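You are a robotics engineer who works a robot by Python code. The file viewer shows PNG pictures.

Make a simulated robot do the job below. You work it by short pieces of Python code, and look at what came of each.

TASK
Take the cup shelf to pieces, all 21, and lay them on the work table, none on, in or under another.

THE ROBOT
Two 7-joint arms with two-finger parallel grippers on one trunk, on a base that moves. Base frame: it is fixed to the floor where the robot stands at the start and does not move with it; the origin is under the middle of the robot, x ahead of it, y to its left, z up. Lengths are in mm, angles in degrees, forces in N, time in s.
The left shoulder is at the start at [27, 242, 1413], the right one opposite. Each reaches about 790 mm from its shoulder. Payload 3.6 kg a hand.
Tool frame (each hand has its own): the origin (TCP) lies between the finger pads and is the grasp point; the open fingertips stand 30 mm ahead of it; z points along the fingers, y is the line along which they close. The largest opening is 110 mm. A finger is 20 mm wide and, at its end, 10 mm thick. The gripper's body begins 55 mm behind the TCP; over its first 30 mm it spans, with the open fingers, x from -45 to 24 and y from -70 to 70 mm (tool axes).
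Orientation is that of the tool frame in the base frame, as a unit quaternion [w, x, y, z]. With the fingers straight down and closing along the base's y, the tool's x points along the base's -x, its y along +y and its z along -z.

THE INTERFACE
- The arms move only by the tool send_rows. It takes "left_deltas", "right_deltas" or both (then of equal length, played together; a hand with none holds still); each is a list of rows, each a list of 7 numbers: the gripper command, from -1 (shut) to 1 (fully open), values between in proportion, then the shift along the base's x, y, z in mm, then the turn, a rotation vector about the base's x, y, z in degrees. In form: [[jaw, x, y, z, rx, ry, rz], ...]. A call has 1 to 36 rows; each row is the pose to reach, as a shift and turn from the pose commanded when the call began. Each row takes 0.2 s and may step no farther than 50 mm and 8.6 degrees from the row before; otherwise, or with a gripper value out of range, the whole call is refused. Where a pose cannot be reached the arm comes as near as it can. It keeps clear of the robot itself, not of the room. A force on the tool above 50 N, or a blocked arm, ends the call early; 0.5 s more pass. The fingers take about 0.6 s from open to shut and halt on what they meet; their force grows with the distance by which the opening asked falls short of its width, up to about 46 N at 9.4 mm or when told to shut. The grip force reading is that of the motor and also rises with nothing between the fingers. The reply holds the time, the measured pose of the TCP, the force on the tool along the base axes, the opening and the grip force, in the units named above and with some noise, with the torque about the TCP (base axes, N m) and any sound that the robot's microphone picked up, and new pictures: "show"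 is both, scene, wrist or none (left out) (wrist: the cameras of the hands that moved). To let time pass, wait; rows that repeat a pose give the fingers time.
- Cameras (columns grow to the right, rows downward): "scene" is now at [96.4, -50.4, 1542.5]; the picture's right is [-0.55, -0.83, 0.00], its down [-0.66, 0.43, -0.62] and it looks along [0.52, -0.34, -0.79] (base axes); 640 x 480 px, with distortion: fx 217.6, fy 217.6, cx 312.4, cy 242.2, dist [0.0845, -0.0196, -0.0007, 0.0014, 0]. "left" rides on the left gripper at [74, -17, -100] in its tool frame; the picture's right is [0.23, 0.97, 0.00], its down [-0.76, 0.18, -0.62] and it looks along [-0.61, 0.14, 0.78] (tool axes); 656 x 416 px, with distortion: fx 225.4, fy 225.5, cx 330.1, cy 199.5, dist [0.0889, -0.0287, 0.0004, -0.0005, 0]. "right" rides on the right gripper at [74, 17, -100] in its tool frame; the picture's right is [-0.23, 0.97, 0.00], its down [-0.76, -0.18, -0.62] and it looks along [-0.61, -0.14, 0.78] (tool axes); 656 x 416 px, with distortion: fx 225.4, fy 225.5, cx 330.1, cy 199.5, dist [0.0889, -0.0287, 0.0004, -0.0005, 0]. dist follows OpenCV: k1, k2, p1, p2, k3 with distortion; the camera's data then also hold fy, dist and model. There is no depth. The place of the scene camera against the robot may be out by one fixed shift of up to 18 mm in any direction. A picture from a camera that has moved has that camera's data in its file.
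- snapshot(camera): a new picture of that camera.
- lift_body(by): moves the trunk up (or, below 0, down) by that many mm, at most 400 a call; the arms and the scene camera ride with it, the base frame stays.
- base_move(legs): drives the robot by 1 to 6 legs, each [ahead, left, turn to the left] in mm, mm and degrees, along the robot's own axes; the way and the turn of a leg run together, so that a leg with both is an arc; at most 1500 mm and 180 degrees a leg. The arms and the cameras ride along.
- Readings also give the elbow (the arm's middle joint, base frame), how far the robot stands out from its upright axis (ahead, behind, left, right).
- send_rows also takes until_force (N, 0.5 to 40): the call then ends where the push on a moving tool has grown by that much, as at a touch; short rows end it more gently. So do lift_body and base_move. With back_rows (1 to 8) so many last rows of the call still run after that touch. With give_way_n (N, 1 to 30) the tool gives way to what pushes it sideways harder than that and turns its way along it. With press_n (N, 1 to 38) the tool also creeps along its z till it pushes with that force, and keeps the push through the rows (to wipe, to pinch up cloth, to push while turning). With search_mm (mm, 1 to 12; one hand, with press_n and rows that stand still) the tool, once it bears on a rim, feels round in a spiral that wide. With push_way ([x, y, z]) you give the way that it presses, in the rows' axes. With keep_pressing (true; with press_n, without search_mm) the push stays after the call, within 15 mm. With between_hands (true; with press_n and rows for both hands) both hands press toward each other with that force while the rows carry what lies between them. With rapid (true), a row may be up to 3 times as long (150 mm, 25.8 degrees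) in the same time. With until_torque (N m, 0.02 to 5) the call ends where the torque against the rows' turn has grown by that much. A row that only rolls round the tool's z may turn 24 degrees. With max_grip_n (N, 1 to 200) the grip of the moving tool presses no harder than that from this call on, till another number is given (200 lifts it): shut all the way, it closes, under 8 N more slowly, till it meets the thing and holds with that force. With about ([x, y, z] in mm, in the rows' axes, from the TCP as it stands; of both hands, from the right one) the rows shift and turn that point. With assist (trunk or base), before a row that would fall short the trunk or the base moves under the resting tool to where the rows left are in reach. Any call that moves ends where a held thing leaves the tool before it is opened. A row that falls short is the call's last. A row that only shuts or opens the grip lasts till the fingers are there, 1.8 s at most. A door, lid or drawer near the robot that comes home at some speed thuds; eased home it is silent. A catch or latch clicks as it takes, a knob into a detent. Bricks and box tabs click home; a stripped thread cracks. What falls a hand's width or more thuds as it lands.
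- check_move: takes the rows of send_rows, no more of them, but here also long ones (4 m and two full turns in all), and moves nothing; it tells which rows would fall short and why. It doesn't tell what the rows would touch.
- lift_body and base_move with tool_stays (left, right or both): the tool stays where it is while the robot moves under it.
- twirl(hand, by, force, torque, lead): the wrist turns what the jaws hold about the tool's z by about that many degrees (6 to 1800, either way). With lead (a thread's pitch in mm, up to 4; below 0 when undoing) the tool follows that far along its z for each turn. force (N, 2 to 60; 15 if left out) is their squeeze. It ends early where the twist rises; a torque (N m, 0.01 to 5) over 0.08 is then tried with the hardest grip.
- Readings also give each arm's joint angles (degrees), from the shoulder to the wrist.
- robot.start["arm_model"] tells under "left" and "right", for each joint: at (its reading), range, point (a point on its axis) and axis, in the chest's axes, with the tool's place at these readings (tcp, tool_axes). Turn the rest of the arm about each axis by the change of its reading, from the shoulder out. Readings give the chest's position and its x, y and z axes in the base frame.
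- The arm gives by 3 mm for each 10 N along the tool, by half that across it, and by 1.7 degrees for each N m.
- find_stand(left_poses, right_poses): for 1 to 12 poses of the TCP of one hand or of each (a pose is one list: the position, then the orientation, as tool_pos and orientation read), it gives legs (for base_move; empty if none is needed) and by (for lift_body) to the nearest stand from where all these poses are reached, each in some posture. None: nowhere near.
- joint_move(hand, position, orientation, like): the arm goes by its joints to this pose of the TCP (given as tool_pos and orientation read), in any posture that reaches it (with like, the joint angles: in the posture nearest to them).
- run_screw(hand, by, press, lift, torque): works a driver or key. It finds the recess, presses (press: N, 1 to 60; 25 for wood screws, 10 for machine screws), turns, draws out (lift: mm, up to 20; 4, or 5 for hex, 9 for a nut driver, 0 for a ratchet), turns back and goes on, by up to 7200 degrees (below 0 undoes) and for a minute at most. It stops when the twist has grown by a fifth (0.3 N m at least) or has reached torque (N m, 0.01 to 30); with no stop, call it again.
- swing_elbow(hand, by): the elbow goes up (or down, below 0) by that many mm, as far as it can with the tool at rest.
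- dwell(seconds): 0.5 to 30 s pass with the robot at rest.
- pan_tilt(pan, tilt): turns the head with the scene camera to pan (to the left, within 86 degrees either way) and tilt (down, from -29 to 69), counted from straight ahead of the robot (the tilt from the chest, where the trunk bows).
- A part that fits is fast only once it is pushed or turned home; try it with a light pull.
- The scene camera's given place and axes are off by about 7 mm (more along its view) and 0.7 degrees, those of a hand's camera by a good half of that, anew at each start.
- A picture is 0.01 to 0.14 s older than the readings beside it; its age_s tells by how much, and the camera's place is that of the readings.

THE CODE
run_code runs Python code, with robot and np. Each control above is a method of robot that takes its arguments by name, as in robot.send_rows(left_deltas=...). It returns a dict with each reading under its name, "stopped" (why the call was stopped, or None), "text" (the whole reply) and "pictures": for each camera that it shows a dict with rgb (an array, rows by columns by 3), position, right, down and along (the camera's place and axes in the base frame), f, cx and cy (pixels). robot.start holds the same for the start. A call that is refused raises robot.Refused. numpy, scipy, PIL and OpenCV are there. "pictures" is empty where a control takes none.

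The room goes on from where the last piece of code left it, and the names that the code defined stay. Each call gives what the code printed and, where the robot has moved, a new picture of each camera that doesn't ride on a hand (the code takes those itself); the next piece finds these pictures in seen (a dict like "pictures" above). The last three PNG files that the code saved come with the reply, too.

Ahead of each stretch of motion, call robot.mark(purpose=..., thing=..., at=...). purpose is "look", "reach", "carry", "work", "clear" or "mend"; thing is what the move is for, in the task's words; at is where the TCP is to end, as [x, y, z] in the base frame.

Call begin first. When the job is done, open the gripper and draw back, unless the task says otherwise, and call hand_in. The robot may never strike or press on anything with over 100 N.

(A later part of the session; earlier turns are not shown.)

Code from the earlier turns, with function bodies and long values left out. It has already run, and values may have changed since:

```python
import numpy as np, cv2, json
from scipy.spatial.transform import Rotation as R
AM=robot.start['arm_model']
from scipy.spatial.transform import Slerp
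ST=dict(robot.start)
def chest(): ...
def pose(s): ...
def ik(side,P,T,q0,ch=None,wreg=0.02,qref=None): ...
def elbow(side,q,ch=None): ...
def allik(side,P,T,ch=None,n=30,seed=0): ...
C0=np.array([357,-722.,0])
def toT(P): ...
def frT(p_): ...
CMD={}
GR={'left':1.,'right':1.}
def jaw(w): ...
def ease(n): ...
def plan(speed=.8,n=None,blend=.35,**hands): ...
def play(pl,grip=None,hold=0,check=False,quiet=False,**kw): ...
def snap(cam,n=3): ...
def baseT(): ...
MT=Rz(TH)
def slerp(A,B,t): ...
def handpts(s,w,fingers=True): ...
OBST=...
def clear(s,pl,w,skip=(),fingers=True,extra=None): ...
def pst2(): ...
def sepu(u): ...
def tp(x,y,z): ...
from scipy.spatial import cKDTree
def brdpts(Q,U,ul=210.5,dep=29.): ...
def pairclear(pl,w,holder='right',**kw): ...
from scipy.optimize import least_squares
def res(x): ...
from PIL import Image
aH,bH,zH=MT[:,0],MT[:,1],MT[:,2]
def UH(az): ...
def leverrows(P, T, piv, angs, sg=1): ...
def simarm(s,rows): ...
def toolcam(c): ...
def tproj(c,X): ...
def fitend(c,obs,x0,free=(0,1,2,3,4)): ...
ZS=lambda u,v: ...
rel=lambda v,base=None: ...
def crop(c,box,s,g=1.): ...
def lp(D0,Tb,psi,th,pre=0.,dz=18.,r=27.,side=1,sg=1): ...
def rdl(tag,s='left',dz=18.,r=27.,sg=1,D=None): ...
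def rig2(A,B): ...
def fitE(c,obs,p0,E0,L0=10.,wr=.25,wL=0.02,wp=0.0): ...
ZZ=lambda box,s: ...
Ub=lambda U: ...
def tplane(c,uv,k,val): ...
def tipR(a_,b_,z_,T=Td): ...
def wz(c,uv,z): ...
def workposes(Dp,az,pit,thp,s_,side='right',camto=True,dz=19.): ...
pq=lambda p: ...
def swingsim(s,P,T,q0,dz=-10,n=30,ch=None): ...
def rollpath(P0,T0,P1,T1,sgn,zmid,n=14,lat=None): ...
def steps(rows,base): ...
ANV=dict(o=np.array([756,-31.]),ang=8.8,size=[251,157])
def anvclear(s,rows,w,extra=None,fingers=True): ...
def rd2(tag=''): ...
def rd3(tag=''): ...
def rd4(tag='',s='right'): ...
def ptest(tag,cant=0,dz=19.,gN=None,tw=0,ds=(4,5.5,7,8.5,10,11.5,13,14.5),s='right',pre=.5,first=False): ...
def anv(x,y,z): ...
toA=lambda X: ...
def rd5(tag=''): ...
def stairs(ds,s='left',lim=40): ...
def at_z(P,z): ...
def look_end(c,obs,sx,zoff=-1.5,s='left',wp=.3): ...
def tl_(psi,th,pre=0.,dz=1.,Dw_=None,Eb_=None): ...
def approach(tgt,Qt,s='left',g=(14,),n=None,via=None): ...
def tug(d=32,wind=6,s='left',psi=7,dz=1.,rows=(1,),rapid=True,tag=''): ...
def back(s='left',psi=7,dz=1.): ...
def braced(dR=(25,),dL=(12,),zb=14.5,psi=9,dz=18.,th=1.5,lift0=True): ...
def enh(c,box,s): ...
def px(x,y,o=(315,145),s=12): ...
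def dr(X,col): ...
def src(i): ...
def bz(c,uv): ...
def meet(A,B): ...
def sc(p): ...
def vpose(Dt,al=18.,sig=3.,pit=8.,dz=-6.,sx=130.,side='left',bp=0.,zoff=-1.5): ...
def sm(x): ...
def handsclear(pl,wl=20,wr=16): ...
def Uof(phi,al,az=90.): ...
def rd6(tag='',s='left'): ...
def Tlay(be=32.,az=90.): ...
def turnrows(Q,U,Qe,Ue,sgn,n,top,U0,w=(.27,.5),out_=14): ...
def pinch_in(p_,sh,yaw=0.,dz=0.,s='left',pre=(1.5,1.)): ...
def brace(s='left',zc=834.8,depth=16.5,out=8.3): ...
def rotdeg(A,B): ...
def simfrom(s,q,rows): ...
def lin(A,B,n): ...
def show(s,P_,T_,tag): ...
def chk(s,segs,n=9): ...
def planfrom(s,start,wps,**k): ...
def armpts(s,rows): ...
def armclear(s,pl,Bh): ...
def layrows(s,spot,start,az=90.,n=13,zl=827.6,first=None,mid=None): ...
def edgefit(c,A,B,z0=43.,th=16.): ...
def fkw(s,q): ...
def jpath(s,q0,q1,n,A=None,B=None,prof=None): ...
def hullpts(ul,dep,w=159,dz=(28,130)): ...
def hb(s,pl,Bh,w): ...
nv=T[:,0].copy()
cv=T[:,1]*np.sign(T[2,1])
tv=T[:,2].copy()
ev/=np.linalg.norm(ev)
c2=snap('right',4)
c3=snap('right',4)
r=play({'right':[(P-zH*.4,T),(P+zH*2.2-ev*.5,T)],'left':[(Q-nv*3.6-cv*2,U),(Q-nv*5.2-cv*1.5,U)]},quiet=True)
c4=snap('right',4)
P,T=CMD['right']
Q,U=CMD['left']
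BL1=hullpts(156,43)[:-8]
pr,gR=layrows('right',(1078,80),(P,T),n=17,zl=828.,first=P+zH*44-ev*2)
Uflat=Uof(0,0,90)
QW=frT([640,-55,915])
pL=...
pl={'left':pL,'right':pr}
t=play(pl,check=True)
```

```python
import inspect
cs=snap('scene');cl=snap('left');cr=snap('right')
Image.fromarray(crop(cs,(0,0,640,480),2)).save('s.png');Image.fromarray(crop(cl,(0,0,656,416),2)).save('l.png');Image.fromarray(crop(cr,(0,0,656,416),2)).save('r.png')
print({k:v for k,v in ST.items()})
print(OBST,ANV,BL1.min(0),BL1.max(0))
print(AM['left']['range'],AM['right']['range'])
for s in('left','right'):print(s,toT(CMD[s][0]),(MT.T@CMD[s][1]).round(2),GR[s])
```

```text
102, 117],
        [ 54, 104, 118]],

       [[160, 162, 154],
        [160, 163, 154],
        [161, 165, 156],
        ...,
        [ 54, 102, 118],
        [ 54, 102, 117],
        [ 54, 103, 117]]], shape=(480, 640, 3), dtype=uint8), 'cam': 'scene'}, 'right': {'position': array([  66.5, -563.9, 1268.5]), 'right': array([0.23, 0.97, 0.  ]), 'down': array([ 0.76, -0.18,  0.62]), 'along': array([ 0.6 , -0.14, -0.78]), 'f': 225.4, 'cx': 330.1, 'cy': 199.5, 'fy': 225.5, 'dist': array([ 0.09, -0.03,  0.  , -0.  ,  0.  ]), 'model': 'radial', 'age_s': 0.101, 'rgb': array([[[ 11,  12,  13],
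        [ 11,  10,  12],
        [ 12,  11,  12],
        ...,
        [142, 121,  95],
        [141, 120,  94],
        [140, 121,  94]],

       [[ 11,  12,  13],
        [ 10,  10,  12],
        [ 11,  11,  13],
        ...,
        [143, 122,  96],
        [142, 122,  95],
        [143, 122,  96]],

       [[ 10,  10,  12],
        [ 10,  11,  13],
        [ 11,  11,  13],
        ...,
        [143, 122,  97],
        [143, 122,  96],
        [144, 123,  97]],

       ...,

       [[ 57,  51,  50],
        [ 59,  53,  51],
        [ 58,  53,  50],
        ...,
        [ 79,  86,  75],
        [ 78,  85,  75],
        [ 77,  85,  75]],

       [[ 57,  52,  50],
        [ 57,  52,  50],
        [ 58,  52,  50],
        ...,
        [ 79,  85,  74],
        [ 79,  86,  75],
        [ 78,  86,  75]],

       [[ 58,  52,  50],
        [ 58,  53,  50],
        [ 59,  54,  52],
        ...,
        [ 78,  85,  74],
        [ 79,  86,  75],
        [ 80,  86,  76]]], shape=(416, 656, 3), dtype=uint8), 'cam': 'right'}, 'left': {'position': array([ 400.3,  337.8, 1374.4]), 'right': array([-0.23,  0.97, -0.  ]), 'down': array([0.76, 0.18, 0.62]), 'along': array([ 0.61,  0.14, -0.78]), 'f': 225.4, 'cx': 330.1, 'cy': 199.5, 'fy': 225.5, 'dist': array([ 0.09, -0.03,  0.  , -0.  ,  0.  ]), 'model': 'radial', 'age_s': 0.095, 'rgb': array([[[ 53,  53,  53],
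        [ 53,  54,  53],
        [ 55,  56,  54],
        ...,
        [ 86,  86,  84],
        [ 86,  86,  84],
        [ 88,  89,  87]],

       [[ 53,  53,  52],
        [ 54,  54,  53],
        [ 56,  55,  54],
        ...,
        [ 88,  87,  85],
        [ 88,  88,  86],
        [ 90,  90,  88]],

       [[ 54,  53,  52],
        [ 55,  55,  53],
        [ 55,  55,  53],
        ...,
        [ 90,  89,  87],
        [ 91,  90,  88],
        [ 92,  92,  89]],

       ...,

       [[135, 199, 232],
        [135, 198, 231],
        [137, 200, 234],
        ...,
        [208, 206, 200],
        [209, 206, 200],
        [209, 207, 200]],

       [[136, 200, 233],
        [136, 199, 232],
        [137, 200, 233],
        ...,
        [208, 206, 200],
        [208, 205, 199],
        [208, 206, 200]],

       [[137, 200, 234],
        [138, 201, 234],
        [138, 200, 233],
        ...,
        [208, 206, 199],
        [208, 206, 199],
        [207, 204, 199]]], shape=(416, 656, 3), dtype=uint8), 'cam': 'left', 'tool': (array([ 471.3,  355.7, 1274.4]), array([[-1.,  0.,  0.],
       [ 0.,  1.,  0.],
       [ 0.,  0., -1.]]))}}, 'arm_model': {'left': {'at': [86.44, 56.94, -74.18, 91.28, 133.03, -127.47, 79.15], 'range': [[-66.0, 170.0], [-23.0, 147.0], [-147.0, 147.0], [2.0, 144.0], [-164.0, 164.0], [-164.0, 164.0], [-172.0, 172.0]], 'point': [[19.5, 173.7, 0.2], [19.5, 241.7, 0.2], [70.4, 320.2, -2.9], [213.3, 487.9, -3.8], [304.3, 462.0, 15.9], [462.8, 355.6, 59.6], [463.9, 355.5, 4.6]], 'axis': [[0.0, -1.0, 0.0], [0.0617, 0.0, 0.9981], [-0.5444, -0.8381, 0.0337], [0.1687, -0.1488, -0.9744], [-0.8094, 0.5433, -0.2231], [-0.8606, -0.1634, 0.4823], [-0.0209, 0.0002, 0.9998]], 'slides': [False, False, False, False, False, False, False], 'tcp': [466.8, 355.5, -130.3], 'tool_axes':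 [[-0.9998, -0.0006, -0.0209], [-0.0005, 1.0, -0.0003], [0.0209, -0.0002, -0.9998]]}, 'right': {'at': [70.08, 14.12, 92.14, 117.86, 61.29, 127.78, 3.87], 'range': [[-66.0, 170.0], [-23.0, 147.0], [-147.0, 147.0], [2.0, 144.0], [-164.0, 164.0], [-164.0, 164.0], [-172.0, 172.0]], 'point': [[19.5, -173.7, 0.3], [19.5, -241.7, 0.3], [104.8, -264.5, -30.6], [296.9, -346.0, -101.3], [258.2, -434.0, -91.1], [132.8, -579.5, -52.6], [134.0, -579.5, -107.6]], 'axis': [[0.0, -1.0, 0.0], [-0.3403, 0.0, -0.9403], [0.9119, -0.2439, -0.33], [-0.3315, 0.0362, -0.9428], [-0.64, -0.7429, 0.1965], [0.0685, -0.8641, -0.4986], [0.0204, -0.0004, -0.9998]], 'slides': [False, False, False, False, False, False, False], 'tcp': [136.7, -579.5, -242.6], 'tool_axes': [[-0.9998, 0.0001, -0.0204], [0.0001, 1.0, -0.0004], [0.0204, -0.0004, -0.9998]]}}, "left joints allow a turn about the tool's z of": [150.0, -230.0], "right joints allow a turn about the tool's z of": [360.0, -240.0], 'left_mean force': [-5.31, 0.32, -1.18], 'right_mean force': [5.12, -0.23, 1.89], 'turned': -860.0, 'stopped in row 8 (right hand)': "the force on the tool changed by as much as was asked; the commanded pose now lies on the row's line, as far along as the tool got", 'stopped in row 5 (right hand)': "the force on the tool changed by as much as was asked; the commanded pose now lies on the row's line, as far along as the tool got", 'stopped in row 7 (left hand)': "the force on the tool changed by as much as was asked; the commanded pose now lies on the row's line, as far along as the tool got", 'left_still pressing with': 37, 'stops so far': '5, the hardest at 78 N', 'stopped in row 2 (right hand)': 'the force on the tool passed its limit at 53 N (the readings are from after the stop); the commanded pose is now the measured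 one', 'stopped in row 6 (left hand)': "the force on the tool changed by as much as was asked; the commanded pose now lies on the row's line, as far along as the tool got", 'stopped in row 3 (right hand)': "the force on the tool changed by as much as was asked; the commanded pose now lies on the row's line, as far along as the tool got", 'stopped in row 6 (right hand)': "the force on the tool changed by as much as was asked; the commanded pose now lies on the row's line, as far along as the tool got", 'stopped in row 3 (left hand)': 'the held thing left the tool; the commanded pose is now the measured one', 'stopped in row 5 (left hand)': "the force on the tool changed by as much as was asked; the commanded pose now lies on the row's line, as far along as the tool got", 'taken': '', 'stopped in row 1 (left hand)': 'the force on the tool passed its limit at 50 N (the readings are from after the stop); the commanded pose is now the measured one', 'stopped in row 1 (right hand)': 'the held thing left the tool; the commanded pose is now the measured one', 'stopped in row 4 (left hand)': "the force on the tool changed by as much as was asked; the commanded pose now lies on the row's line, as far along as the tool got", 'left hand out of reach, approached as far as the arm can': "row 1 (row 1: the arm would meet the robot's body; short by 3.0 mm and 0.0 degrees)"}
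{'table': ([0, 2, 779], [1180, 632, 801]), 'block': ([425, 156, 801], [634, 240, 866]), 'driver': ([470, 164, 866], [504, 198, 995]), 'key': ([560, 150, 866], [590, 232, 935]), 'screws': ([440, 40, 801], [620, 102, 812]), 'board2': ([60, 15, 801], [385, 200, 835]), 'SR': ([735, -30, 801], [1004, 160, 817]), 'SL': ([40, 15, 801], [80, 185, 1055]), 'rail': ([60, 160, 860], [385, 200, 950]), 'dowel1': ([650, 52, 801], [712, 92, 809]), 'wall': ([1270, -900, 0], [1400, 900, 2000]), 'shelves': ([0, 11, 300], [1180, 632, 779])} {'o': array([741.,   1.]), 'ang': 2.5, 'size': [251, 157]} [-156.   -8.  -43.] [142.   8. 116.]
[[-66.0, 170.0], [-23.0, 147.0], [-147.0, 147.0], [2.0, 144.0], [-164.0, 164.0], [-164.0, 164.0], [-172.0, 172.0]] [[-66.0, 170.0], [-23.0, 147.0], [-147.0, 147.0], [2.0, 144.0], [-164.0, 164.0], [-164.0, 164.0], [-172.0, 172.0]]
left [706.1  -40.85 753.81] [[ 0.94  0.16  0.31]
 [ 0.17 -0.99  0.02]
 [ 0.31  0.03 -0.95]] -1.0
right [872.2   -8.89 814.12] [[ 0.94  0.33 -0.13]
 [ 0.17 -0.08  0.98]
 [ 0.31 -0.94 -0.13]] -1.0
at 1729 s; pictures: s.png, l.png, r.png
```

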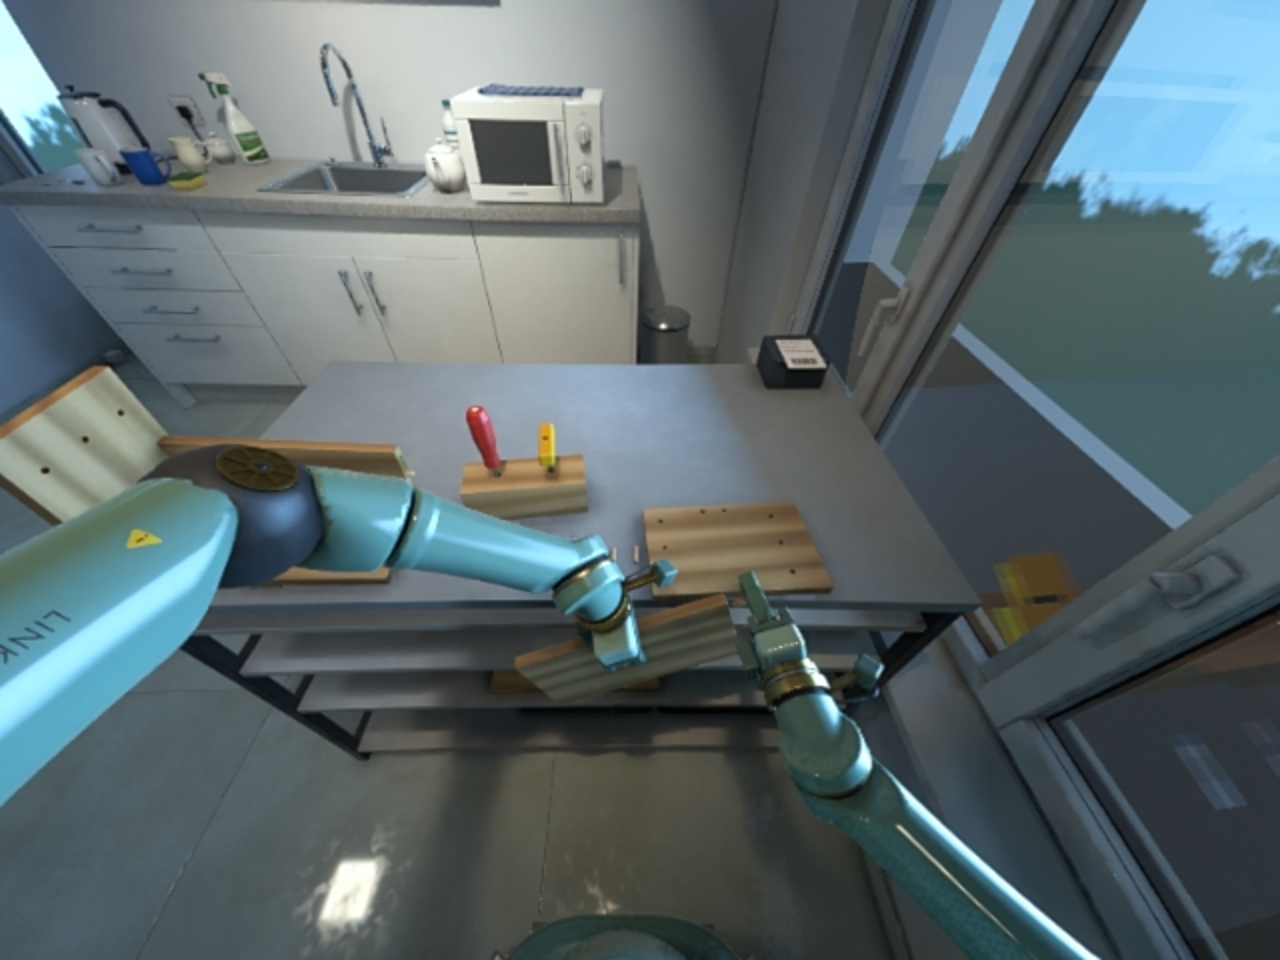

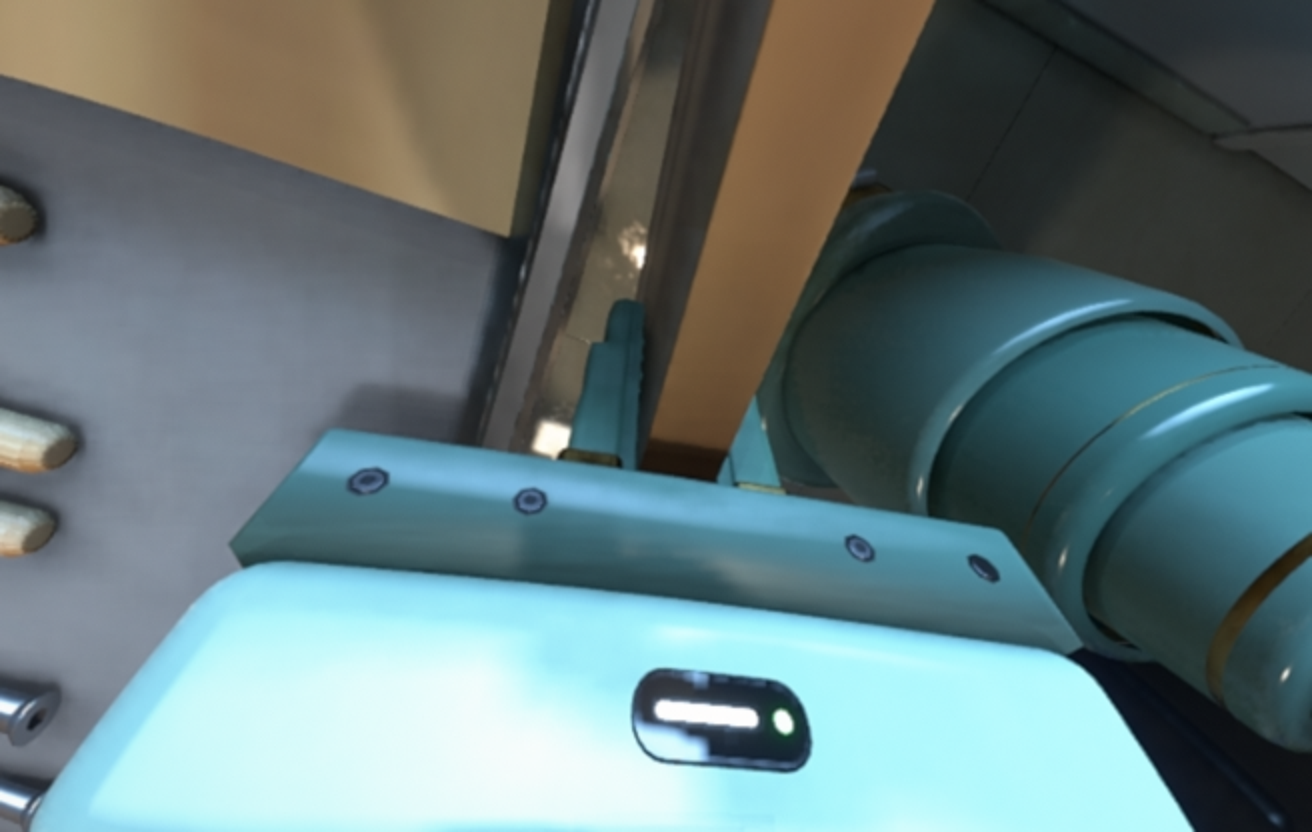

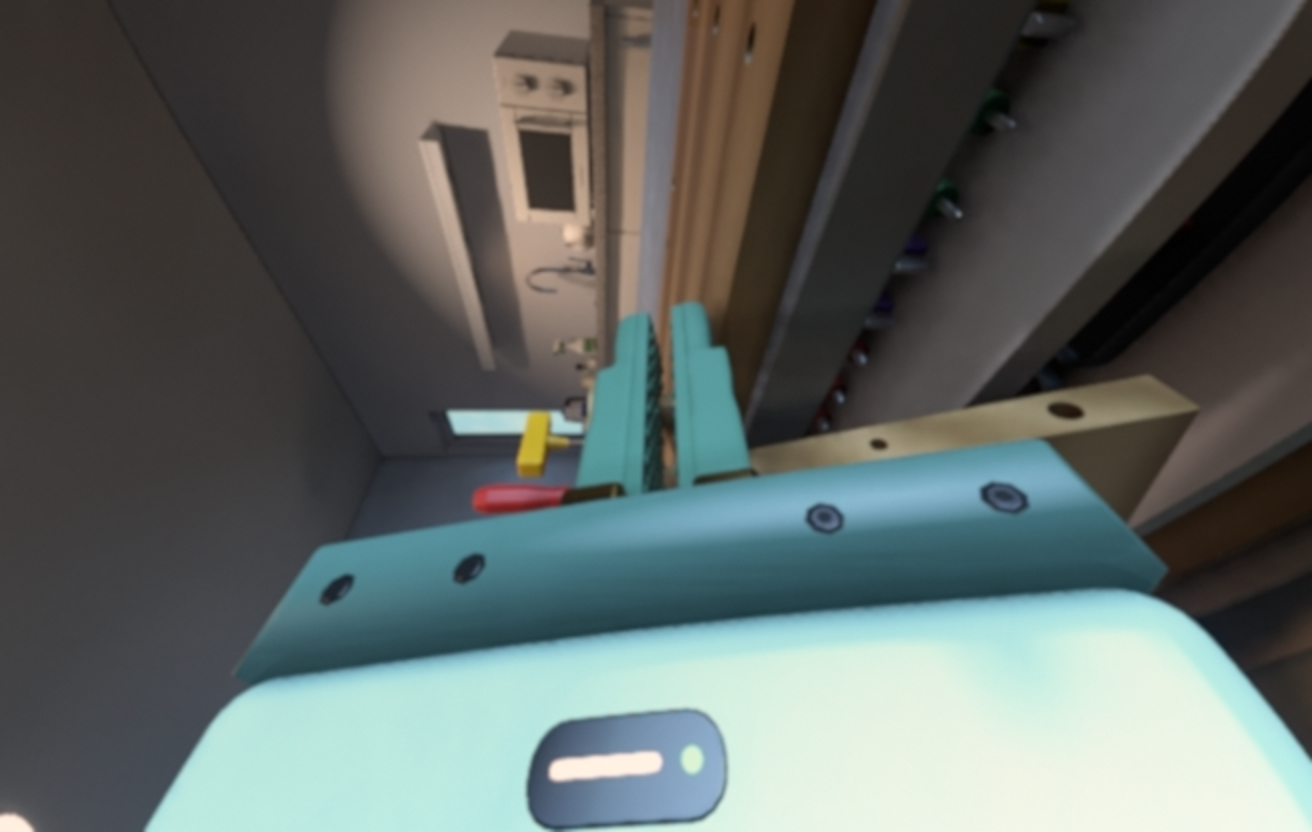

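```python
c_,A_=chest();print(toT(c_),(MT.T@A_).round(2),baseT())
qL=np.array(ST['left_joint angles']);print(qL,toT(elbow('left',qL)))
for da in(0,107,200):
  for db in (0,):
    ch=(c_+aH*da+bH*db,A_)
    for tag,U in(('camR',Uof(0,0,90)),('camL',Uof(0,0,90)@np.diag([-1,-1,1]))):
        for P in ([895,-40,809],):
            S_=allik('left',frT(P),U,ch=ch,n=30);out=[]
            for q in S_:
                rg=np.array(AM['left']['range']);m=np.minimum(q-rg[:,0],rg[:,1]-q).min();out.append((round(m),q.round().astype(int).tolist(),toT(elbow('left',q,ch)).round().astype(int).tolist()))
            print(da,db,tag,P)
            for o in sorted(out,reverse=True)[:4]: print('    ',o)
for o in swingsim('left',frT([690,-45,900]),CMD['left'][1],qL,dz=-15,n=22)[::2]: print(o)
```

```text
[ 689.35 -443.98 1218.6 ] [[ 0.   -1.   -0.  ]
 [ 0.99  0.    0.12]
 [-0.12 -0.    0.99]] [np.float64(692.7900114835846), np.float64(-485.45545623524987), np.float64(89.88508954798927)]
[  83.7    5.6 -128.3   75.9 -100.1   36.5  -15.8] [ 440.68 -123.52 1127.84]
0 0 camR [895, -40, 809]
0 0 camL [895, -40, 809]
107 0 camR [895, -40, 809]
     (10, [23, -13, -72, 52, 71, 82, -2], [655, -332, 934])
     (9, [44, -14, -113, 52, -7, -109, -114], [659, -254, 975])
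     (8, [19, -15, -64, 52, -74, -76, -137], [662, -351, 931])
     (7, [17, -16, -59, 52, -80, -73, -138], [666, -359, 931])
107 0 camL [895, -40, 809]
     (11, [32, -12, -89, 52, -39, -94, 52], [649, -297, 946])
     (11, [30, -12, -85, 52, -45, -91, 50], [649, -306, 942])
     (10, [40, -13, -104, 52, -19, -104, 60], [652, -268, 962])
     (10, [23, -13, -73, 52, -61, -83, 45], [654, -331, 934])
200 0 camR [895, -40, 809]
     (27, [17, 4, -67, 74, -64, -76, -142], [655, -356, 910])
     (26, [50, 3, -117, 74, -2, -118, -108], [660, -221, 978])
     (24, [12, 1, -58, 74, -75, -68, -145], [668, -381, 906])
     (21, [8, -2, -51, 74, 62, 61, 1], [682, -401, 906])
200 0 camL [895, -40, 809]
     (29, [39, 6, -101, 74, -23, -106, 58], [644, -260, 949])
     (29, [37, 6, -98, 74, -27, -103, 55], [642, -268, 945])
     (28, [22, 5, -74, 74, -56, -82, 41], [647, -335, 916])
     (27, [18, 4, -68, 74, -63, -77, 38], [653, -352, 911])
(array([ 100.,   16., -120.,   98., -101.,   50.,  -14.]), array([ 387., -117., 1220.]), np.float64(0.0))
(array([  94.,   19., -111.,   98., -110.,   59.,  -17.]), array([ 373., -121., 1190.]), np.float64(0.0))
(array([  87.,   21., -103.,   98., -117.,   67.,  -20.]), array([ 364., -127., 1160.]), np.float64(0.0))
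(array([  80.,   22.,  -95.,   98., -125.,   75.,  -25.]), array([ 360., -136., 1130.]), np.float64(0.0))
(array([  74.,   22.,  -86.,   98., -132.,   84.,  -30.]), array([ 360., -147., 1100.]), np.float64(0.0))
(array([  66.,   21.,  -77.,   98., -141.,   92.,  -36.]), array([ 364., -160., 1070.]), np.float64(0.0))
(array([  59.,   19.,  -68.,   98., -150.,  102.,  -43.]), array([ 374., -176., 1040.]), np.float64(0.0))
(array([  52.,   15.,  -58.,   98., -162.,  112.,  -53.]), array([ 392., -195., 1010.]), np.float64(0.0))
(array([  51.,   14.,  -56.,   98., -163.,  113.,  -54.]), array([ 394., -199., 1005.]), np.float64(1.6))
(array([  51.,   14.,  -56.,   98., -163.,  113.,  -54.]), array([ 394., -199., 1005.]), np.float64(1.6))
(array([  51.,   14.,  -56.,   98., -163.,  113.,  -54.]), array([ 394., -199., 1005.]), np.float64(1.6))
at 1729 s; pictures: none, as the robot has not moved
```

```python
def jsim(s,q0,q1,B,n=16,ch=None):
    out=[]
    for t in np.linspace(0,1,n+1):
        q=q0+(q1-q0)*t;p_,t_=fkw(s,q);X=((B@t_.T+p_)-C0)@MT
        out.append((p_,t_,X))
    return out
Pl0=frT([660,-80,900]);Ul0=Uof(90,0,90)
qa,e=ik('left',Pl0,Ul0,qL);print(qa.round(),e)
for tag,U,q0 in(('camR',Uof(0,0,90),[17,4,-67,74,-64,-76,-142]),('camL',Uof(0,0,90)@np.diag([-1,-1,1]),[22,5,-74,74,-56,-82,41])):
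    for P in([680,-60,900],[680,-40,960]):
        qb,e=ik('left',frT(P),U,np.array(q0,float));print(tag,P,qb.round(),round(e,1),toT(elbow('left',qb)).round())
        J=jsim('left',qa,qb,BL1)
        for p_,t_,X in J[::2]: print('    ',toT(p_).round(),(MT.T@t_[:,2]).round(2),(MT.T@t_[:,0]).round(2),X.min(0).round(),X.max(0).round())
        print(clear('left',[(p_,t_) for p_,t_,_ in J],16,extra=BL1))
```

```text
[ 111.    6. -131.  102.  -97.   58.  -17.] 0.004412841326978116
camR [680, -60, 900] [  15.   11.  -66.  100.  -54.  -79. -162.] 0.0 [ 417. -369.  909.]
     [660. -80. 900.] [ 0. -0. -1.] [1. 0. 0.] [504. -88. 784.] [802. -72. 943.]
     [ 756. -143.  885.] [ 0.38 -0.18 -0.91] [ 0.85 -0.33  0.42] [ 604. -218.  714.] [923. -77. 984.]
     [ 835. -190.  909.] [ 0.71 -0.28 -0.65] [ 0.48 -0.48  0.73] [ 726. -297.  718.] [ 990.  -95. 1042.]
     [ 889. -203.  955.] [ 0.93 -0.23 -0.3 ] [ 0.12 -0.58  0.8 ] [ 827. -319.  791.] [1016.  -96. 1087.]
     [ 909. -182. 1000.] [ 1.   -0.01  0.02] [-0.02 -0.71  0.71] [ 863. -289.  883.] [1029.  -65. 1109.]
     [ 893. -136. 1022.] [0.92 0.32 0.24] [ 0.13 -0.8   0.58] [ 831. -267.  915.] [1021.   31. 1138.]
     [ 844.  -86. 1010.] [0.7  0.66 0.28] [ 0.49 -0.73  0.48] [ 734. -219.  915.] [ 999.  105. 1118.]
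     [770. -55. 964.] [0.37 0.91 0.18] [ 0.85 -0.41  0.33] [ 618. -153.  898.] [ 937.  115. 1039.]
     [680. -60. 900.] [-0.  1.  0.] [1. 0. 0.] [ 524. -103.  892.] [822.  56. 908.]
{}
camR [680, -40, 960] [  20.   11.  -65.  109.  -44.  -83. -171.] 0.0 [ 416. -340.  916.]
     [660. -80. 900.] [ 0. -0. -1.] [1. 0. 0.] [504. -88. 784.] [802. -72. 943.]
     [ 757. -150.  890.] [ 0.39 -0.2  -0.9 ] [ 0.83 -0.35  0.43] [ 607. -229.  718.] [923. -80. 990.]
     [ 837. -200.  922.] [ 0.71 -0.31 -0.63] [ 0.44 -0.51  0.74] [ 733. -314.  732.] [ 987. -102. 1057.]
     [ 890. -216.  979.] [ 0.93 -0.26 -0.27] [ 0.06 -0.61  0.79] [ 837. -338.  820.] [1009. -105. 1108.]
     [ 908. -194. 1035.] [ 1.   -0.04  0.07] [-0.08 -0.74  0.67] [ 854. -308.  921.] [1037.  -72. 1145.]
     [ 891. -144. 1067.] [0.91 0.3  0.29] [ 0.1  -0.84  0.54] [ 834. -279.  964.] [1014.   25. 1184.]
     [ 842.  -87. 1063.] [0.68 0.65 0.34] [ 0.48 -0.75  0.45] [ 733. -222.  971.] [ 994.  106. 1173.]
     [ 768.  -47. 1023.] [0.36 0.91 0.22] [ 0.85 -0.42  0.32] [ 617. -146.  957.] [ 934.  124. 1100.]
     [680. -40. 960.] [-0.  1.  0.] [1. 0. 0.] [524. -83. 952.] [822.  76. 968.]
{}
camL [680, -60, 900] [ 20.  13. -72. 100. -47. -87.  23.] 0.0 [ 406. -343.  916.]
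     [660. -80. 900.] [ 0. -0. -1.] [1. 0. 0.] [504. -88. 784.] [802. -72. 943.]
     [ 752. -139.  885.] [ 0.38 -0.17 -0.91] [0.92 0.07 0.38] [ 591. -178.  719.] [ 928. -114.  979.]
     [ 829. -181.  907.] [ 0.71 -0.26 -0.65] [0.7  0.27 0.66] [ 689. -261.  726.] [1012. -124. 1031.]
     [ 881. -192.  950.] [ 0.93 -0.2  -0.32] [0.37 0.52 0.77] [ 783. -303.  789.] [1042. -102. 1076.]
     [ 900. -170.  991.] [ 1.    0.02 -0.  ] [-0.02  0.72  0.69] [ 854. -290.  877.] [1019.  -59. 1094.]
     [ 884. -127. 1010.] [0.92 0.35 0.2 ] [-0.4   0.78  0.48] [ 788. -268.  920.] [1053.   28. 1109.]
     [837. -81. 998.] [0.69 0.68 0.25] [-0.72  0.65  0.23] [ 704. -215.  944.] [1030.   92. 1068.]
     [765. -54. 957.] [0.37 0.92 0.16] [-0.93  0.37  0.05] [ 617. -152.  935.] [953. 105. 991.]
     [680. -60. 900.] [-0.  1.  0.] [-1. -0. -0.] [ 538. -103.  892.] [836.  56. 908.]
{}
camL [680, -40, 960] [ 25.  13. -70. 109. -39. -89.  13.] 0.0 [ 407. -319.  924.]
     [660. -80. 900.] [ 0. -0. -1.] [1. 0. 0.] [504. -88. 784.] [802. -72. 943.]
     [ 754. -146.  890.] [ 0.39 -0.19 -0.9 ] [0.92 0.05 0.39] [ 594. -183.  724.] [ 930. -124.  986.]
     [ 833. -193.  921.] [ 0.72 -0.29 -0.63] [0.69 0.24 0.68] [ 693. -271.  739.] [1015. -140. 1048.]
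     [ 884. -207.  975.] [ 0.93 -0.23 -0.28] [0.36 0.49 0.8 ] [ 788. -316.  814.] [1044. -121. 1105.]
     [ 902. -184. 1028.] [ 1.   -0.01  0.06] [-0.03  0.69  0.72] [ 854. -298.  907.] [1024.  -79. 1142.]
     [ 885. -136. 1058.] [0.91 0.32 0.27] [-0.42  0.75  0.51] [ 786. -272.  960.] [1056.   13. 1168.]
     [ 836.  -82. 1054.] [0.68 0.66 0.31] [-0.73  0.63  0.25] [ 703. -213.  994.] [1030.   88. 1133.]
     [ 765.  -45. 1017.] [0.36 0.91 0.2 ] [-0.93  0.36  0.06] [ 617. -142.  992.] [ 952.  113. 1056.]
     [680. -40. 960.] [-0.  1.  0.] [-1. -0. -0.] [538. -83. 952.] [836.  76. 968.]
{}
at 1729 s; pictures: none, as the robot has not moved
```

```python
UL=Uof(0,0,90)@np.diag([-1,-1,1])
Pend=frT([600,-60,930])
qb,e=ik('left',Pend,UL,np.array([25,15,-72,105,-47,-87,23.]));print(qb.round(),e,toT(elbow('left',qb)).round())
Bc=np.array([[x,0,z] for x in(-156,-7,142) for z in(-43,36,116)],float)
ts=np.linspace(0,1,15)
def bez(c1,c2,t): return (1-t)**3*qL+3*t*(1-t)**2*c1+3*t*t*(1-t)*c2+t**3*qb
rg=np.array(AM['left']['range'])
def sd(X,lo,hi):
    q=np.maximum(np.array(lo)-X,X-np.array(hi));return np.linalg.norm(np.maximum(q,0),axis=1)+np.minimum(q.max(1),0)
Hs=np.array([[x,y,z] for x in(-45,24) for y in(-70,70) for z in(-55,-85)]+[[90,-17,-100]],float)
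def cost(v):
    c1,c2=v[:7],v[7:];r=[];prev=None
    for t in ts:
        q=bez(c1,c2,t);p_,t_=fkw('left',q);X=((np.r_[Bc,Hs]@t_.T+p_)-C0)@MT
        m=min(35,t*330)
        r+=list(np.maximum(0,m-sd(X,*OBST['table'])))+list(np.maximum(0,60-sd(X,*OBST['driver'])))+list(np.maximum(0,50-sd(X,*OBST['key'])))+list(np.maximum(0,40-sd(X,*OBST['block'])))
        r+=list(np.maximum(0,X[:,0]-(850+t*40)))+list(np.maximum(0,-235-X[:9,1]))
        r+=list(np.maximum(0,10-(q-rg[:,0]))*3)+list(np.maximum(0,12-(rg[:,1]-q))*3)
        if prev is not None: r+=list((p_-prev[0])*.12)+list(np.degrees(R.from_matrix(t_@prev[1].T).as_rotvec())*.3)+list((q-prev[2])*.15)
        prev=(p_,t_,q)
    return np.array(r)
v0=np.r_[qL+(qb-qL)/3+[15,15,0,25,0,0,0],qL+(qb-qL)*2/3+[15,15,0,25,0,0,0]]
so=least_squares(cost,v0,max_nfev=40);c1,c2=so.x[:7],so.x[7:];print(so.cost)
for t in ts:
    q=bez(c1,c2,t);p_,t_=fkw('left',q);X=((BL1@t_.T+p_)-C0)@MT
    print(q.round().astype(int),toT(p_).round(),(MT.T@t_[:,2]).round(2),(MT.T@t_[:,0]).round(2),X.min(0).round(),X.max(0).round(),toT(elbow('left',q)).round())
```

```text
[ 20.  28. -70. 116. -42. -86.  21.] 0.003374895360324672 [ 327. -346.  938.]
1683.6986295351114
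[  84    6 -128   76 -100   36  -16] [702. -40. 756.] [ 0.3   0.03 -0.95] [0.94 0.17 0.3 ] [541. -76. 598.] [871.  -5. 840.] [ 441. -124. 1128.]
[  73    6 -121   49  -61   65  -35] [667. -52. 738.] [ 0.42 -0.4  -0.81] [ 0.63  0.77 -0.05] [ 545. -223.  631.] [811.  79. 785.] [ 440. -144. 1076.]
[  61    7 -110   33  -34   84  -47] [696. -56. 770.] [ 0.87 -0.38 -0.31] [ 0.31  0.91 -0.27] [ 608. -244.  689.] [843.  91. 833.] [ 438. -176. 1025.]
[ 48   8 -98  27 -16  93 -53] [689. -48. 783.] [ 0.99 -0.02  0.12] [ 0.08  0.89 -0.46] [ 634. -192.  706.] [817.  83. 876.] [ 435. -219.  980.]
[ 36   9 -85  28  -6  93 -53] [670. -64. 764.] [0.89 0.32 0.32] [-0.04  0.75 -0.66] [ 623. -200.  652.] [783.  85. 909.] [ 430. -270.  944.]
[ 24  10 -72  36  -4  87 -49] [ 666. -100.  742.] [0.77 0.54 0.34] [-0.05  0.59 -0.81] [ 621. -220.  608.] [768.  51. 911.] [ 423. -325.  920.]
[ 12  11 -59  49  -7  75 -42] [ 677. -133.  738.] [0.71 0.63 0.3 ] [-0.03  0.46 -0.89] [ 636. -236.  596.] [770.  10. 914.] [ 414. -378.  908.]
[  3  12 -47  65 -13  59 -32] [ 686. -148.  752.] [0.72 0.66 0.23] [-0.07  0.39 -0.92] [ 640. -241.  610.] [785. -11. 925.] [ 403. -426.  906.]
[ -5  14 -38  81 -22  39 -20] [ 680. -142.  776.] [0.73 0.68 0.1 ] [-0.22  0.37 -0.9 ] [ 613. -234.  640.] [804.  -6. 932.] [ 391. -464.  910.]
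[-10  16 -32  98 -32  16  -9] [ 653. -119.  808.] [ 0.66  0.75 -0.05] [-0.46  0.35 -0.82] [ 555. -211.  682.] [805.  22. 942.] [ 379. -489.  917.]
[-12  17 -29 112 -41  -7   2] [609. -90. 856.] [ 0.47  0.87 -0.12] [-0.69  0.28 -0.67] [ 487. -174.  741.] [776.  54. 971.] [ 368. -498.  922.]
[-11  20 -30 123 -48 -30  12] [568. -70. 918.] [ 0.23  0.97 -0.08] [-0.83  0.15 -0.53] [ 436. -137.  826.] [ 728.   65. 1011.] [ 357. -490.  924.]
[ -5  22 -37 128 -51 -52  19] [549. -65. 969.] [0.03 1.   0.01] [-0.9   0.03 -0.44] [ 417. -113.  898.] [ 696.   55. 1046.] [ 347. -463.  922.]
[  5  25 -50 126 -50 -71  22] [565. -65. 980.] [-0.05  1.    0.04] [-0.95 -0.03 -0.32] [ 423. -112.  924.] [ 717.   56. 1043.] [ 338. -414.  923.]
[ 20  28 -70 116 -42 -86  21] [600. -60. 930.] [-0.  1.  0.] [-1.  0. -0.] [ 458. -103.  922.] [756.  56. 938.] [ 327. -346.  938.]
at 1729 s; pictures: none, as the robot has not moved
```

```python
Pa=frT([655,-70,900]);Ua=slerp(CMD['left'][1],Uof(90,0,90),.0)
qa,e=ik('left',Pa,Ua,qL);print(qa.round(),e)
def bez(c1,c2,t): return (1-t)**3*qa+3*t*(1-t)**2*c1+3*t*t*(1-t)*c2+t**3*qb
def cost(v):
    c1,c2=v[:7],v[7:];r=[];prev=None
    for t in ts:
        q=bez(c1,c2,t);p_,t_=fkw('left',q);X=((np.r_[Bc,Hs]@t_.T+p_)-C0)@MT
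        r+=list(np.maximum(0,min(865,735+t*420)-X[:,2]))+list(np.maximum(0,X[:,1]-90))
        r+=list(np.maximum(0,X[:,0]-850))+list(np.maximum(0,-225-X[:9,1]))
        r+=list(np.maximum(0,12-(q-rg[:,0]))*3)+list(np.maximum(0,12-(rg[:,1]-q))*3)
        if prev is not None: r+=list((p_-prev[0])*.25)+list(np.degrees(R.from_matrix(t_@prev[1].T).as_rotvec())*.6)+list((q-prev[2])*.35)
        prev=(p_,t_,q)
    return np.array(r)
v0=np.r_[qa+(qb-qa)/3+[15,25,0,25,0,0,0],qa+(qb-qa)*2/3+[15,25,0,25,0,0,0]]
so=least_squares(cost,v0,max_nfev=60);c1,c2=so.x[:7],so.x[7:];print(so.cost)
for t in ts:
    q=bez(c1,c2,t);p_,t_=fkw('left',q);X=((BL1@t_.T+p_)-C0)@MT
    print(q.round().astype(int),toT(p_).round(),(MT.T@t_[:,2]).round(2),(MT.T@t_[:,0]).round(2),X.min(0).round(),X.max(0).round(),toT(elbow('left',q)).round())
```

```text
[ 105.   20. -127.  107. -102.   44.   -7.] 0.00860706181033559
733.5044901551234
[ 105   20 -127  107 -102   44   -7] [655. -70. 900.] [ 0.31  0.02 -0.95] [0.94 0.17 0.31] [ 494. -104.  741.] [825. -36. 985.] [ 363. -124. 1244.]
[ 103   30 -121  110  -91   39   -4] [656. -74. 934.] [ 0.51 -0.03 -0.86] [0.79 0.43 0.44] [ 509. -152.  762.] [ 829.   -4. 1036.] [ 315. -141. 1233.]
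[  99   38 -115  113  -82   32   -1] [656. -76. 961.] [ 0.68 -0.03 -0.73] [0.59 0.62 0.52] [ 532. -182.  791.] [ 823.   19. 1070.] [ 278. -161. 1215.]
[  94   44 -111  116  -75   25    1] [655. -77. 981.] [ 0.8   0.02 -0.59] [0.39 0.74 0.55] [ 556. -198.  821.] [ 807.   35. 1090.] [ 250. -182. 1195.]
[  88   49 -107  119  -70   16    2] [652. -77. 993.] [ 0.88  0.1  -0.46] [0.19 0.81 0.56] [ 580. -212.  847.] [ 785.   54. 1097.] [ 231. -202. 1173.]
[  81   52 -103  121  -65    6    3] [648. -77. 997.] [ 0.92  0.2  -0.33] [0.01 0.84 0.54] [ 604. -221.  868.] [ 759.   70. 1094.] [ 219. -221. 1151.]
[ 73  54 -99 123 -62  -4   4] [643. -78. 996.] [ 0.92  0.32 -0.23] [-0.16  0.84  0.52] [ 578. -226.  882.] [ 778.   82. 1085.] [ 212. -237. 1128.]
[ 65  55 -96 125 -59 -15   5] [639. -80. 991.] [ 0.89  0.43 -0.14] [-0.32  0.82  0.48] [ 553. -229.  893.] [ 795.   89. 1072.] [ 210. -253. 1106.]
[ 57  54 -93 126 -57 -26   6] [635. -82. 984.] [ 0.83  0.55 -0.07] [-0.47  0.77  0.44] [ 531. -228.  901.] [ 807.   93. 1057.] [ 212. -267. 1082.]
[ 49  52 -90 127 -55 -37   8] [631. -84. 977.] [ 0.75  0.66 -0.01] [-0.6   0.69  0.39] [ 511. -223.  908.] [ 815.   93. 1041.] [ 219. -281. 1057.]
[ 41  49 -86 126 -53 -48   9] [626. -85. 970.] [0.64 0.76 0.04] [-0.73  0.6   0.34] [ 493. -213.  908.] [ 817.   91. 1029.] [ 230. -295. 1031.]
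[ 34  45 -83 125 -51 -59  11] [621. -84. 962.] [0.51 0.86 0.06] [-0.84  0.48  0.27] [ 478. -197.  910.] [ 812.   85. 1015.] [ 247. -310. 1005.]
[ 28  40 -79 123 -49 -69  14] [614. -80. 953.] [0.35 0.93 0.07] [-0.92  0.34  0.19] [ 466. -173.  913.] [800.  77. 995.] [ 268. -324.  980.]
[ 24  35 -75 120 -46 -78  17] [607. -72. 942.] [0.18 0.98 0.05] [-0.98  0.18  0.1 ] [ 459. -142.  917.] [781.  67. 970.] [ 295. -337.  957.]
[ 20  28 -70 116 -42 -86  21] [600. -60. 930.] [-0.  1.  0.] [-1.  0. -0.] [ 458. -103.  922.] [756.  56. 938.] [ 327. -346.  938.]
at 1729 s; pictures: none, as the robot has not moved
```

```python
P,T=CMD['right'];Q,U=CMD['left'];ev=T[:,0]-zH*T[2,0];ev/=np.linalg.norm(ev)
rR,gR=layrows('right',(1078,80),(P,T),n=17,zl=828.,first=P+zH*44-ev*2)
Tp=Tlay(38);Pp=frT([878,-52,836])
r2=planfrom('right',rR[-1],[(frT([1050,30,872]),Tlay(33)),(frT([930,-45,862]),Tp),(Pp,Tp)],n=13)
rR2=rR+r2;gR2=gR+[jaw(18+72*min(1,(i+1)/9)) for i in range(13)]
# left: lift + curved swing, resampled by effort
dn_=[(Q+(Pa-Q)*t+zH*18*np.sin(np.pi*t)*(1-t),U) for t in np.linspace(0,1,21)[:-1]]
F0=fkw('left',qa);F1=fkw('left',qb)
for t in np.linspace(0,1,81):
    p_,t_=fkw('left',bez(c1,c2,t));dn_.append((p_,t_))
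cum=np.r_[0,np.cumsum([max(np.linalg.norm(b[0]-a[0])/36,np.degrees(R.from_matrix(b[1]@a[1].T).magnitude())/7.) for a,b in zip(dn_[:-1],dn_[1:])])];print(cum[-1])
sl=Slerp(cum,R.from_matrix([x[1] for x in dn_]));PP=np.array([x[0] for x in dn_])
rL=[(np.array([np.interp(u,cum,PP[:,k]) for k in range(3)]),sl(min(u,cum[-1])).as_matrix()) for u in ease(36)[0]*cum[-1]]
print(steps(rL,CMD['left']),steps(rR2,CMD['right']),len(rR2))
print(play({'left':rL,'right':rR2},check=True))
print(clear('left',rL,16,extra=BL1),clear('right',rR2,20,skip=('SR',)))
print([round(float(cKDTree(BL1@l[1].T+l[0]).query(handpts('right',90,True)@r[1].T+r[0])[0].min())) for l,r in zip(rL,rR2)])
print([x[2].round().tolist() for x in simarm('right',rR2)][::4])
```

```text
28.39196776638977
(35, np.float64(6.9)) (26, np.float64(5.9)) 36
every row is in reach
{'SR': (-8, 0), 'table': (-2, 0), 'shelves': (19, 0), 'dowel1': (32, 0), 'screws': (39, 0)} {'table': (-8, 0), 'shelves': (14, 0)}
[29, 34, 41, 40, 46, 59, 78, 97, 103, 106, 117, 135, 162, 188, 212, 233, 252, 264, 269, 265, 257, 243, 229, 217, 204, 186, 169, 154, 142, 137, 130, 117, 99, 79, 67, 63]
[[1052.0, -425.0, 928.0], [1117.0, -393.0, 967.0], [1173.0, -351.0, 1032.0], [1194.0, -324.0, 1080.0], [1184.0, -309.0, 1072.0], [1184.0, -309.0, 1072.0], [1198.0, -322.0, 1090.0], [1201.0, -334.0, 1087.0], [1167.0, -324.0, 1038.0]]
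at 1729 s; pictures: scene
```

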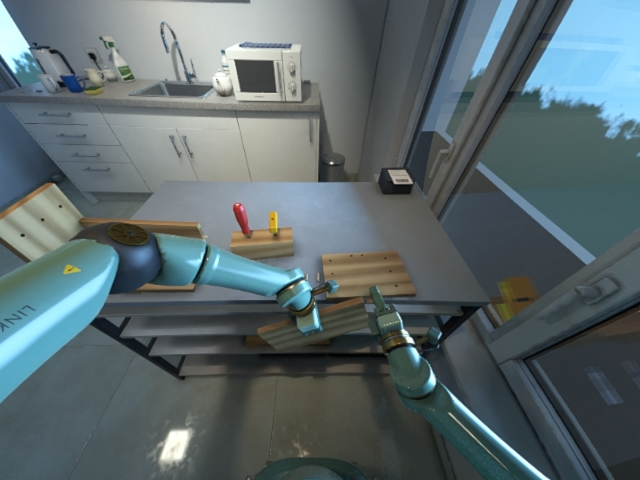

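```python
for az_,sp in((70,(1085,85)),(60,(1085,85)),(60,(1085,60))):
    rR,gR=layrows('right',sp,(P,T),az=az_,n=18,zl=828.,first=P+zH*44-ev*2)
    r2=planfrom('right',rR[-1],[(frT([1040,10,872]),Tlay(33,az_+5)),(frT([930,-48,862]),Tlay(38,85)),(Pp,Tp)],n=12)
    rR2=rR+r2
    print(az_,sp,steps(rR2,CMD['right']),[int(x[2][0]) for x in simarm('right',rR2)][::2],clear('right',rR2[2:],20))
```

```text
70 (1085, 85) (28, np.float64(5.4)) [1051, 1070, 1102, 1129, 1148, 1160, 1167, 1163, 1156, 1154, 1154, 1156, 1164, 1179, 1186, 1175, 1157, 1134] {'SR': (0, 33), 'table': (3, 19), 'shelves': (25, 19)}
60 (1085, 85) (28, np.float64(5.4)) [1051, 1069, 1098, 1119, 1134, 1142, 1146, 1140, 1133, 1131, 1131, 1133, 1140, 1155, 1165, 1163, 1153, 1131] {'SR': (0, 33), 'table': (3, 19), 'shelves': (25, 19)}
60 (1085, 60) (26, np.float64(5.4)) [1051, 1069, 1098, 1121, 1137, 1147, 1152, 1150, 1143, 1142, 1142, 1144, 1150, 1159, 1164, 1161, 1151, 1129] {'SR': (0, 32), 'table': (3, 19), 'shelves': (25, 19)}
at 1729 s; pictures: none, as the robot has not moved
```

```python
az_=62
rR,gR=layrows('right',(1088,82),(P,T),az=az_,n=18,zl=828.,first=P+zH*44-ev*2)
r2=planfrom('right',rR[-1],[(frT([1045,10,872]),Tlay(33,az_+5)),(frT([935,-48,864]),Tlay(38,85)),(Pp,Tp)],n=12)
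rR2=rR+r2;gR2=gR+[jaw(18+72*min(1,(i+1)/9)) for i in range(12)]
t=play({'left':rL,'right':rR2},check=True);print(t,len(rR2),len(gR2),ST['clock'])
if 'short' not in t:
    robot.mark(purpose='carry',thing='dowel',at=frT([1088,82,828]).tolist())
    r=play({'left':rL,'right':rR2},grip={'right':gR2})
    print(r['stopped'],'short' in r['text'],ST['left_joint angles'],ST['right_joint angles'],ST['stands out'],r.get('sound'))
    print([l for l in r['text'].split('\n') if 'sound' in l or 'short' in l])
```

```text
every row is in reach 36 36 1729.2
t=1736.6 stopped=None
L p=[917.5, -937.6, 929.6] F=[-0.2, -0.5, 0.8] M=[-0.15, 0.09, 0.01] w=16.1 g=46.1 q=[23, 30, -74, 117, -39, -90, 24]
R p=[1187.1, -1007.3, 837.6] F=[0.6, 0.3, 0.1] M=[-0.02, 0.0, -0.04] w=90.1 g=0.0 q=[21, 42, -60, 121, 8, -82, -84]
left joints allow a turn about the tool's z of: [280.0, -180.0]
right joints allow a turn about the tool's z of: [160.0, -160.0]
stops so far: 5, the hardest at 78 N
None False [23.4, 29.8, -73.6, 116.7, -38.8, -89.8, 24.2] [21.3, 42.4, -59.7, 121.1, 7.6, -82.2, -83.5] [461.0, 325.0, 439.0, 507.0] None
[]
at 1737 s; pictures: scene
```

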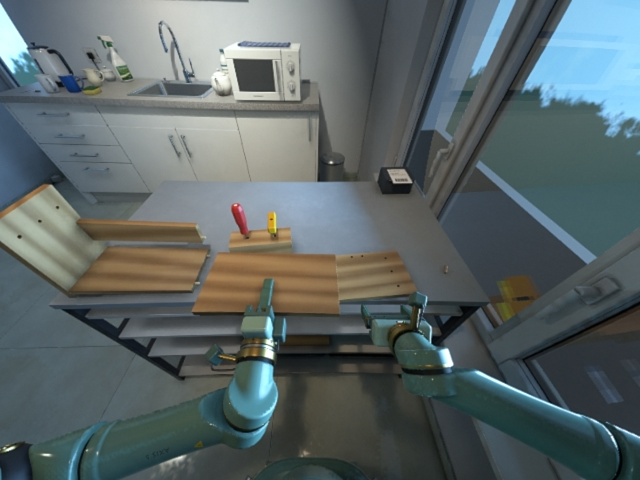

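```python
cs=snap('scene');cr=snap('right')
Image.fromarray(crop(cs,(300,230,500,330),6)).save('s.png');Image.fromarray(crop(cr,(0,0,656,416),2)).save('r.png')
```

```text
at 1737 s; pictures: s.png, r.png
```

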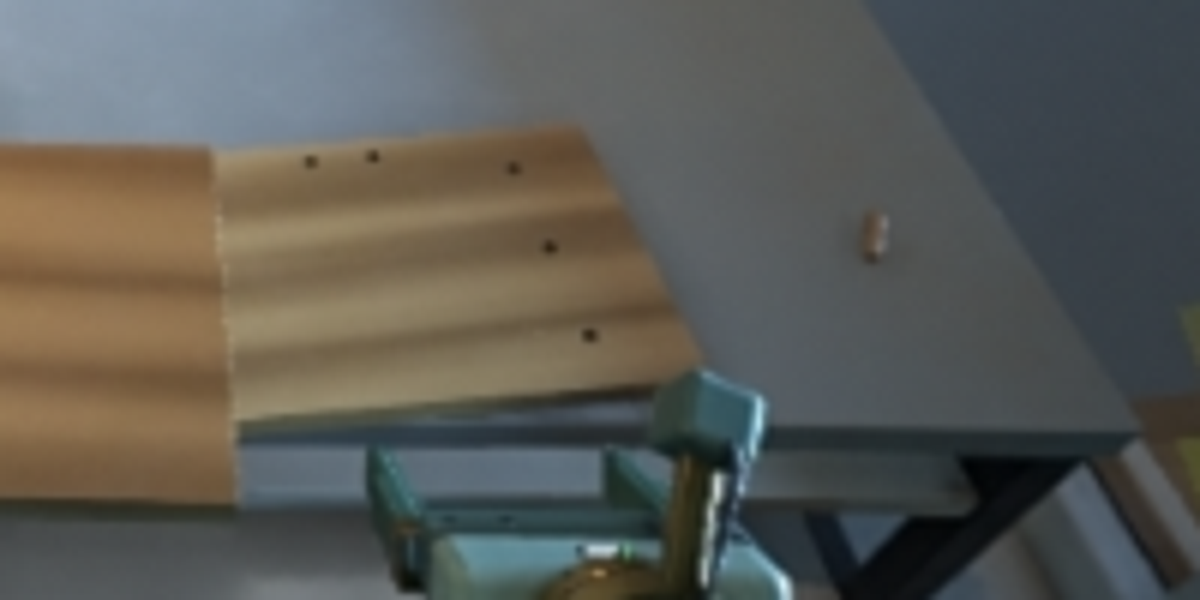

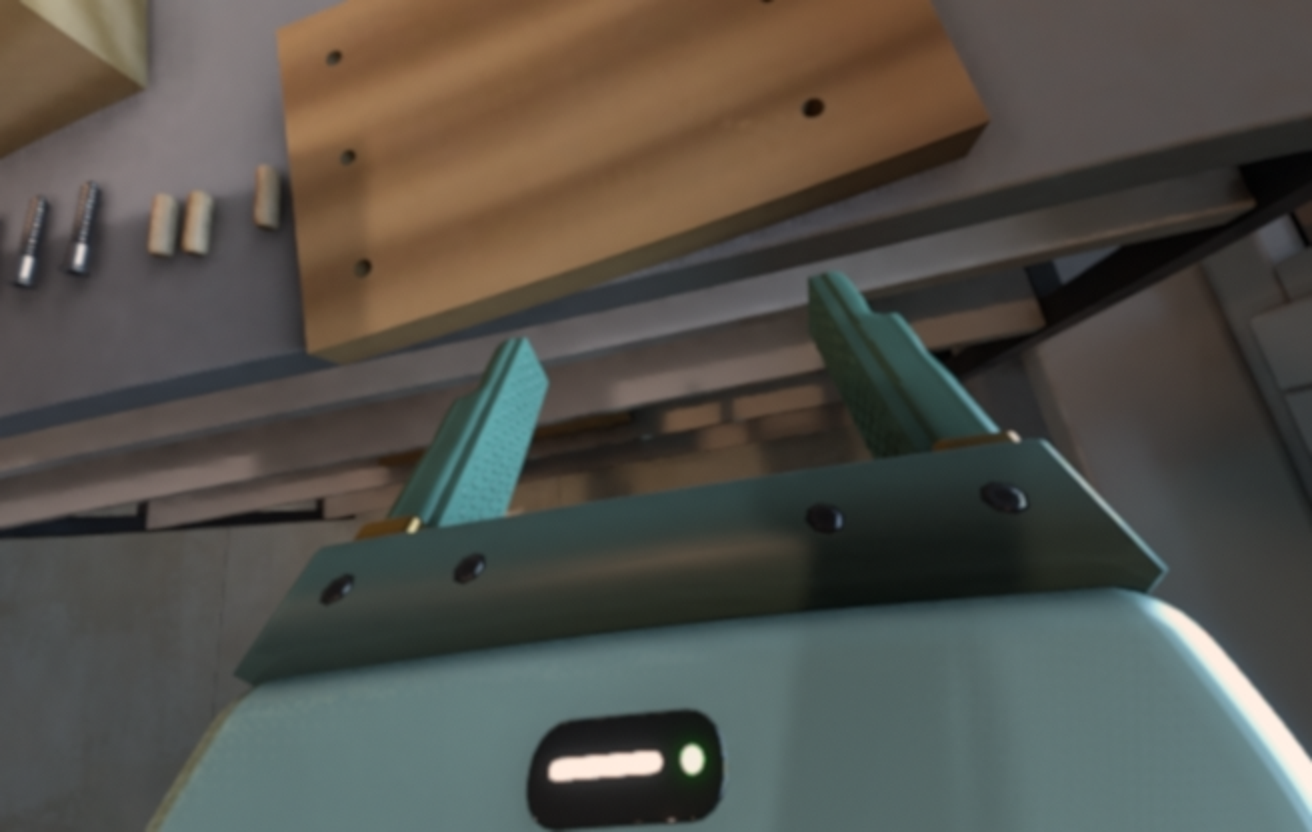

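```python
for nm,uv,z in(('FL',(307,352),817),('FR',(990,122),817),('BL',(277,32),817),('d3a',(266,166),805),('d3b',(267,228),805),('d2',(197,222),805),('d1',(162,224),805),('edge',(100,400),801),('edge',(1200,115),801)):
    print(nm,wz(cr,((uv[0]+.5)/2-.5,(uv[1]+.5)/2-.5),z).round(1))
Z=ZZ((300,230,500,330),6)
for nm,uv,z in(('BR',(582,123),817),('FR',(715,375),817),('d4',(875,237),805),('corner',(1143,432),801)):
    print(nm,wz(cs,Z(*uv),z).round(1)+[6.5,6,0])
print(toT(pose('right')[0]),toT(pose('left')[0]))
```

```text
FL [742.2 -11.3 817. ]
FR [988.8  15.5 817. ]
BL [726.6 143.  817. ]
d3a [708.7  88.3 805. ]
d3b [710.   56.5 805. ]
d2 [674.9  67.8 805. ]
d1 [656.6  71.2 805. ]
edge [628.1  -5.7 801. ]
edge [1056.8   10.4  801. ]
BR [975.2 180.2 817. ]
FR [992.8  22.4 817. ]
d4 [1107.4  113.   805. ]
corner [1180.1    7.3  801. ]
[876.06 -54.62 837.6 ] [597.63 -59.01 929.6 ]
at 1737 s; pictures: none, as the robot has not moved
```

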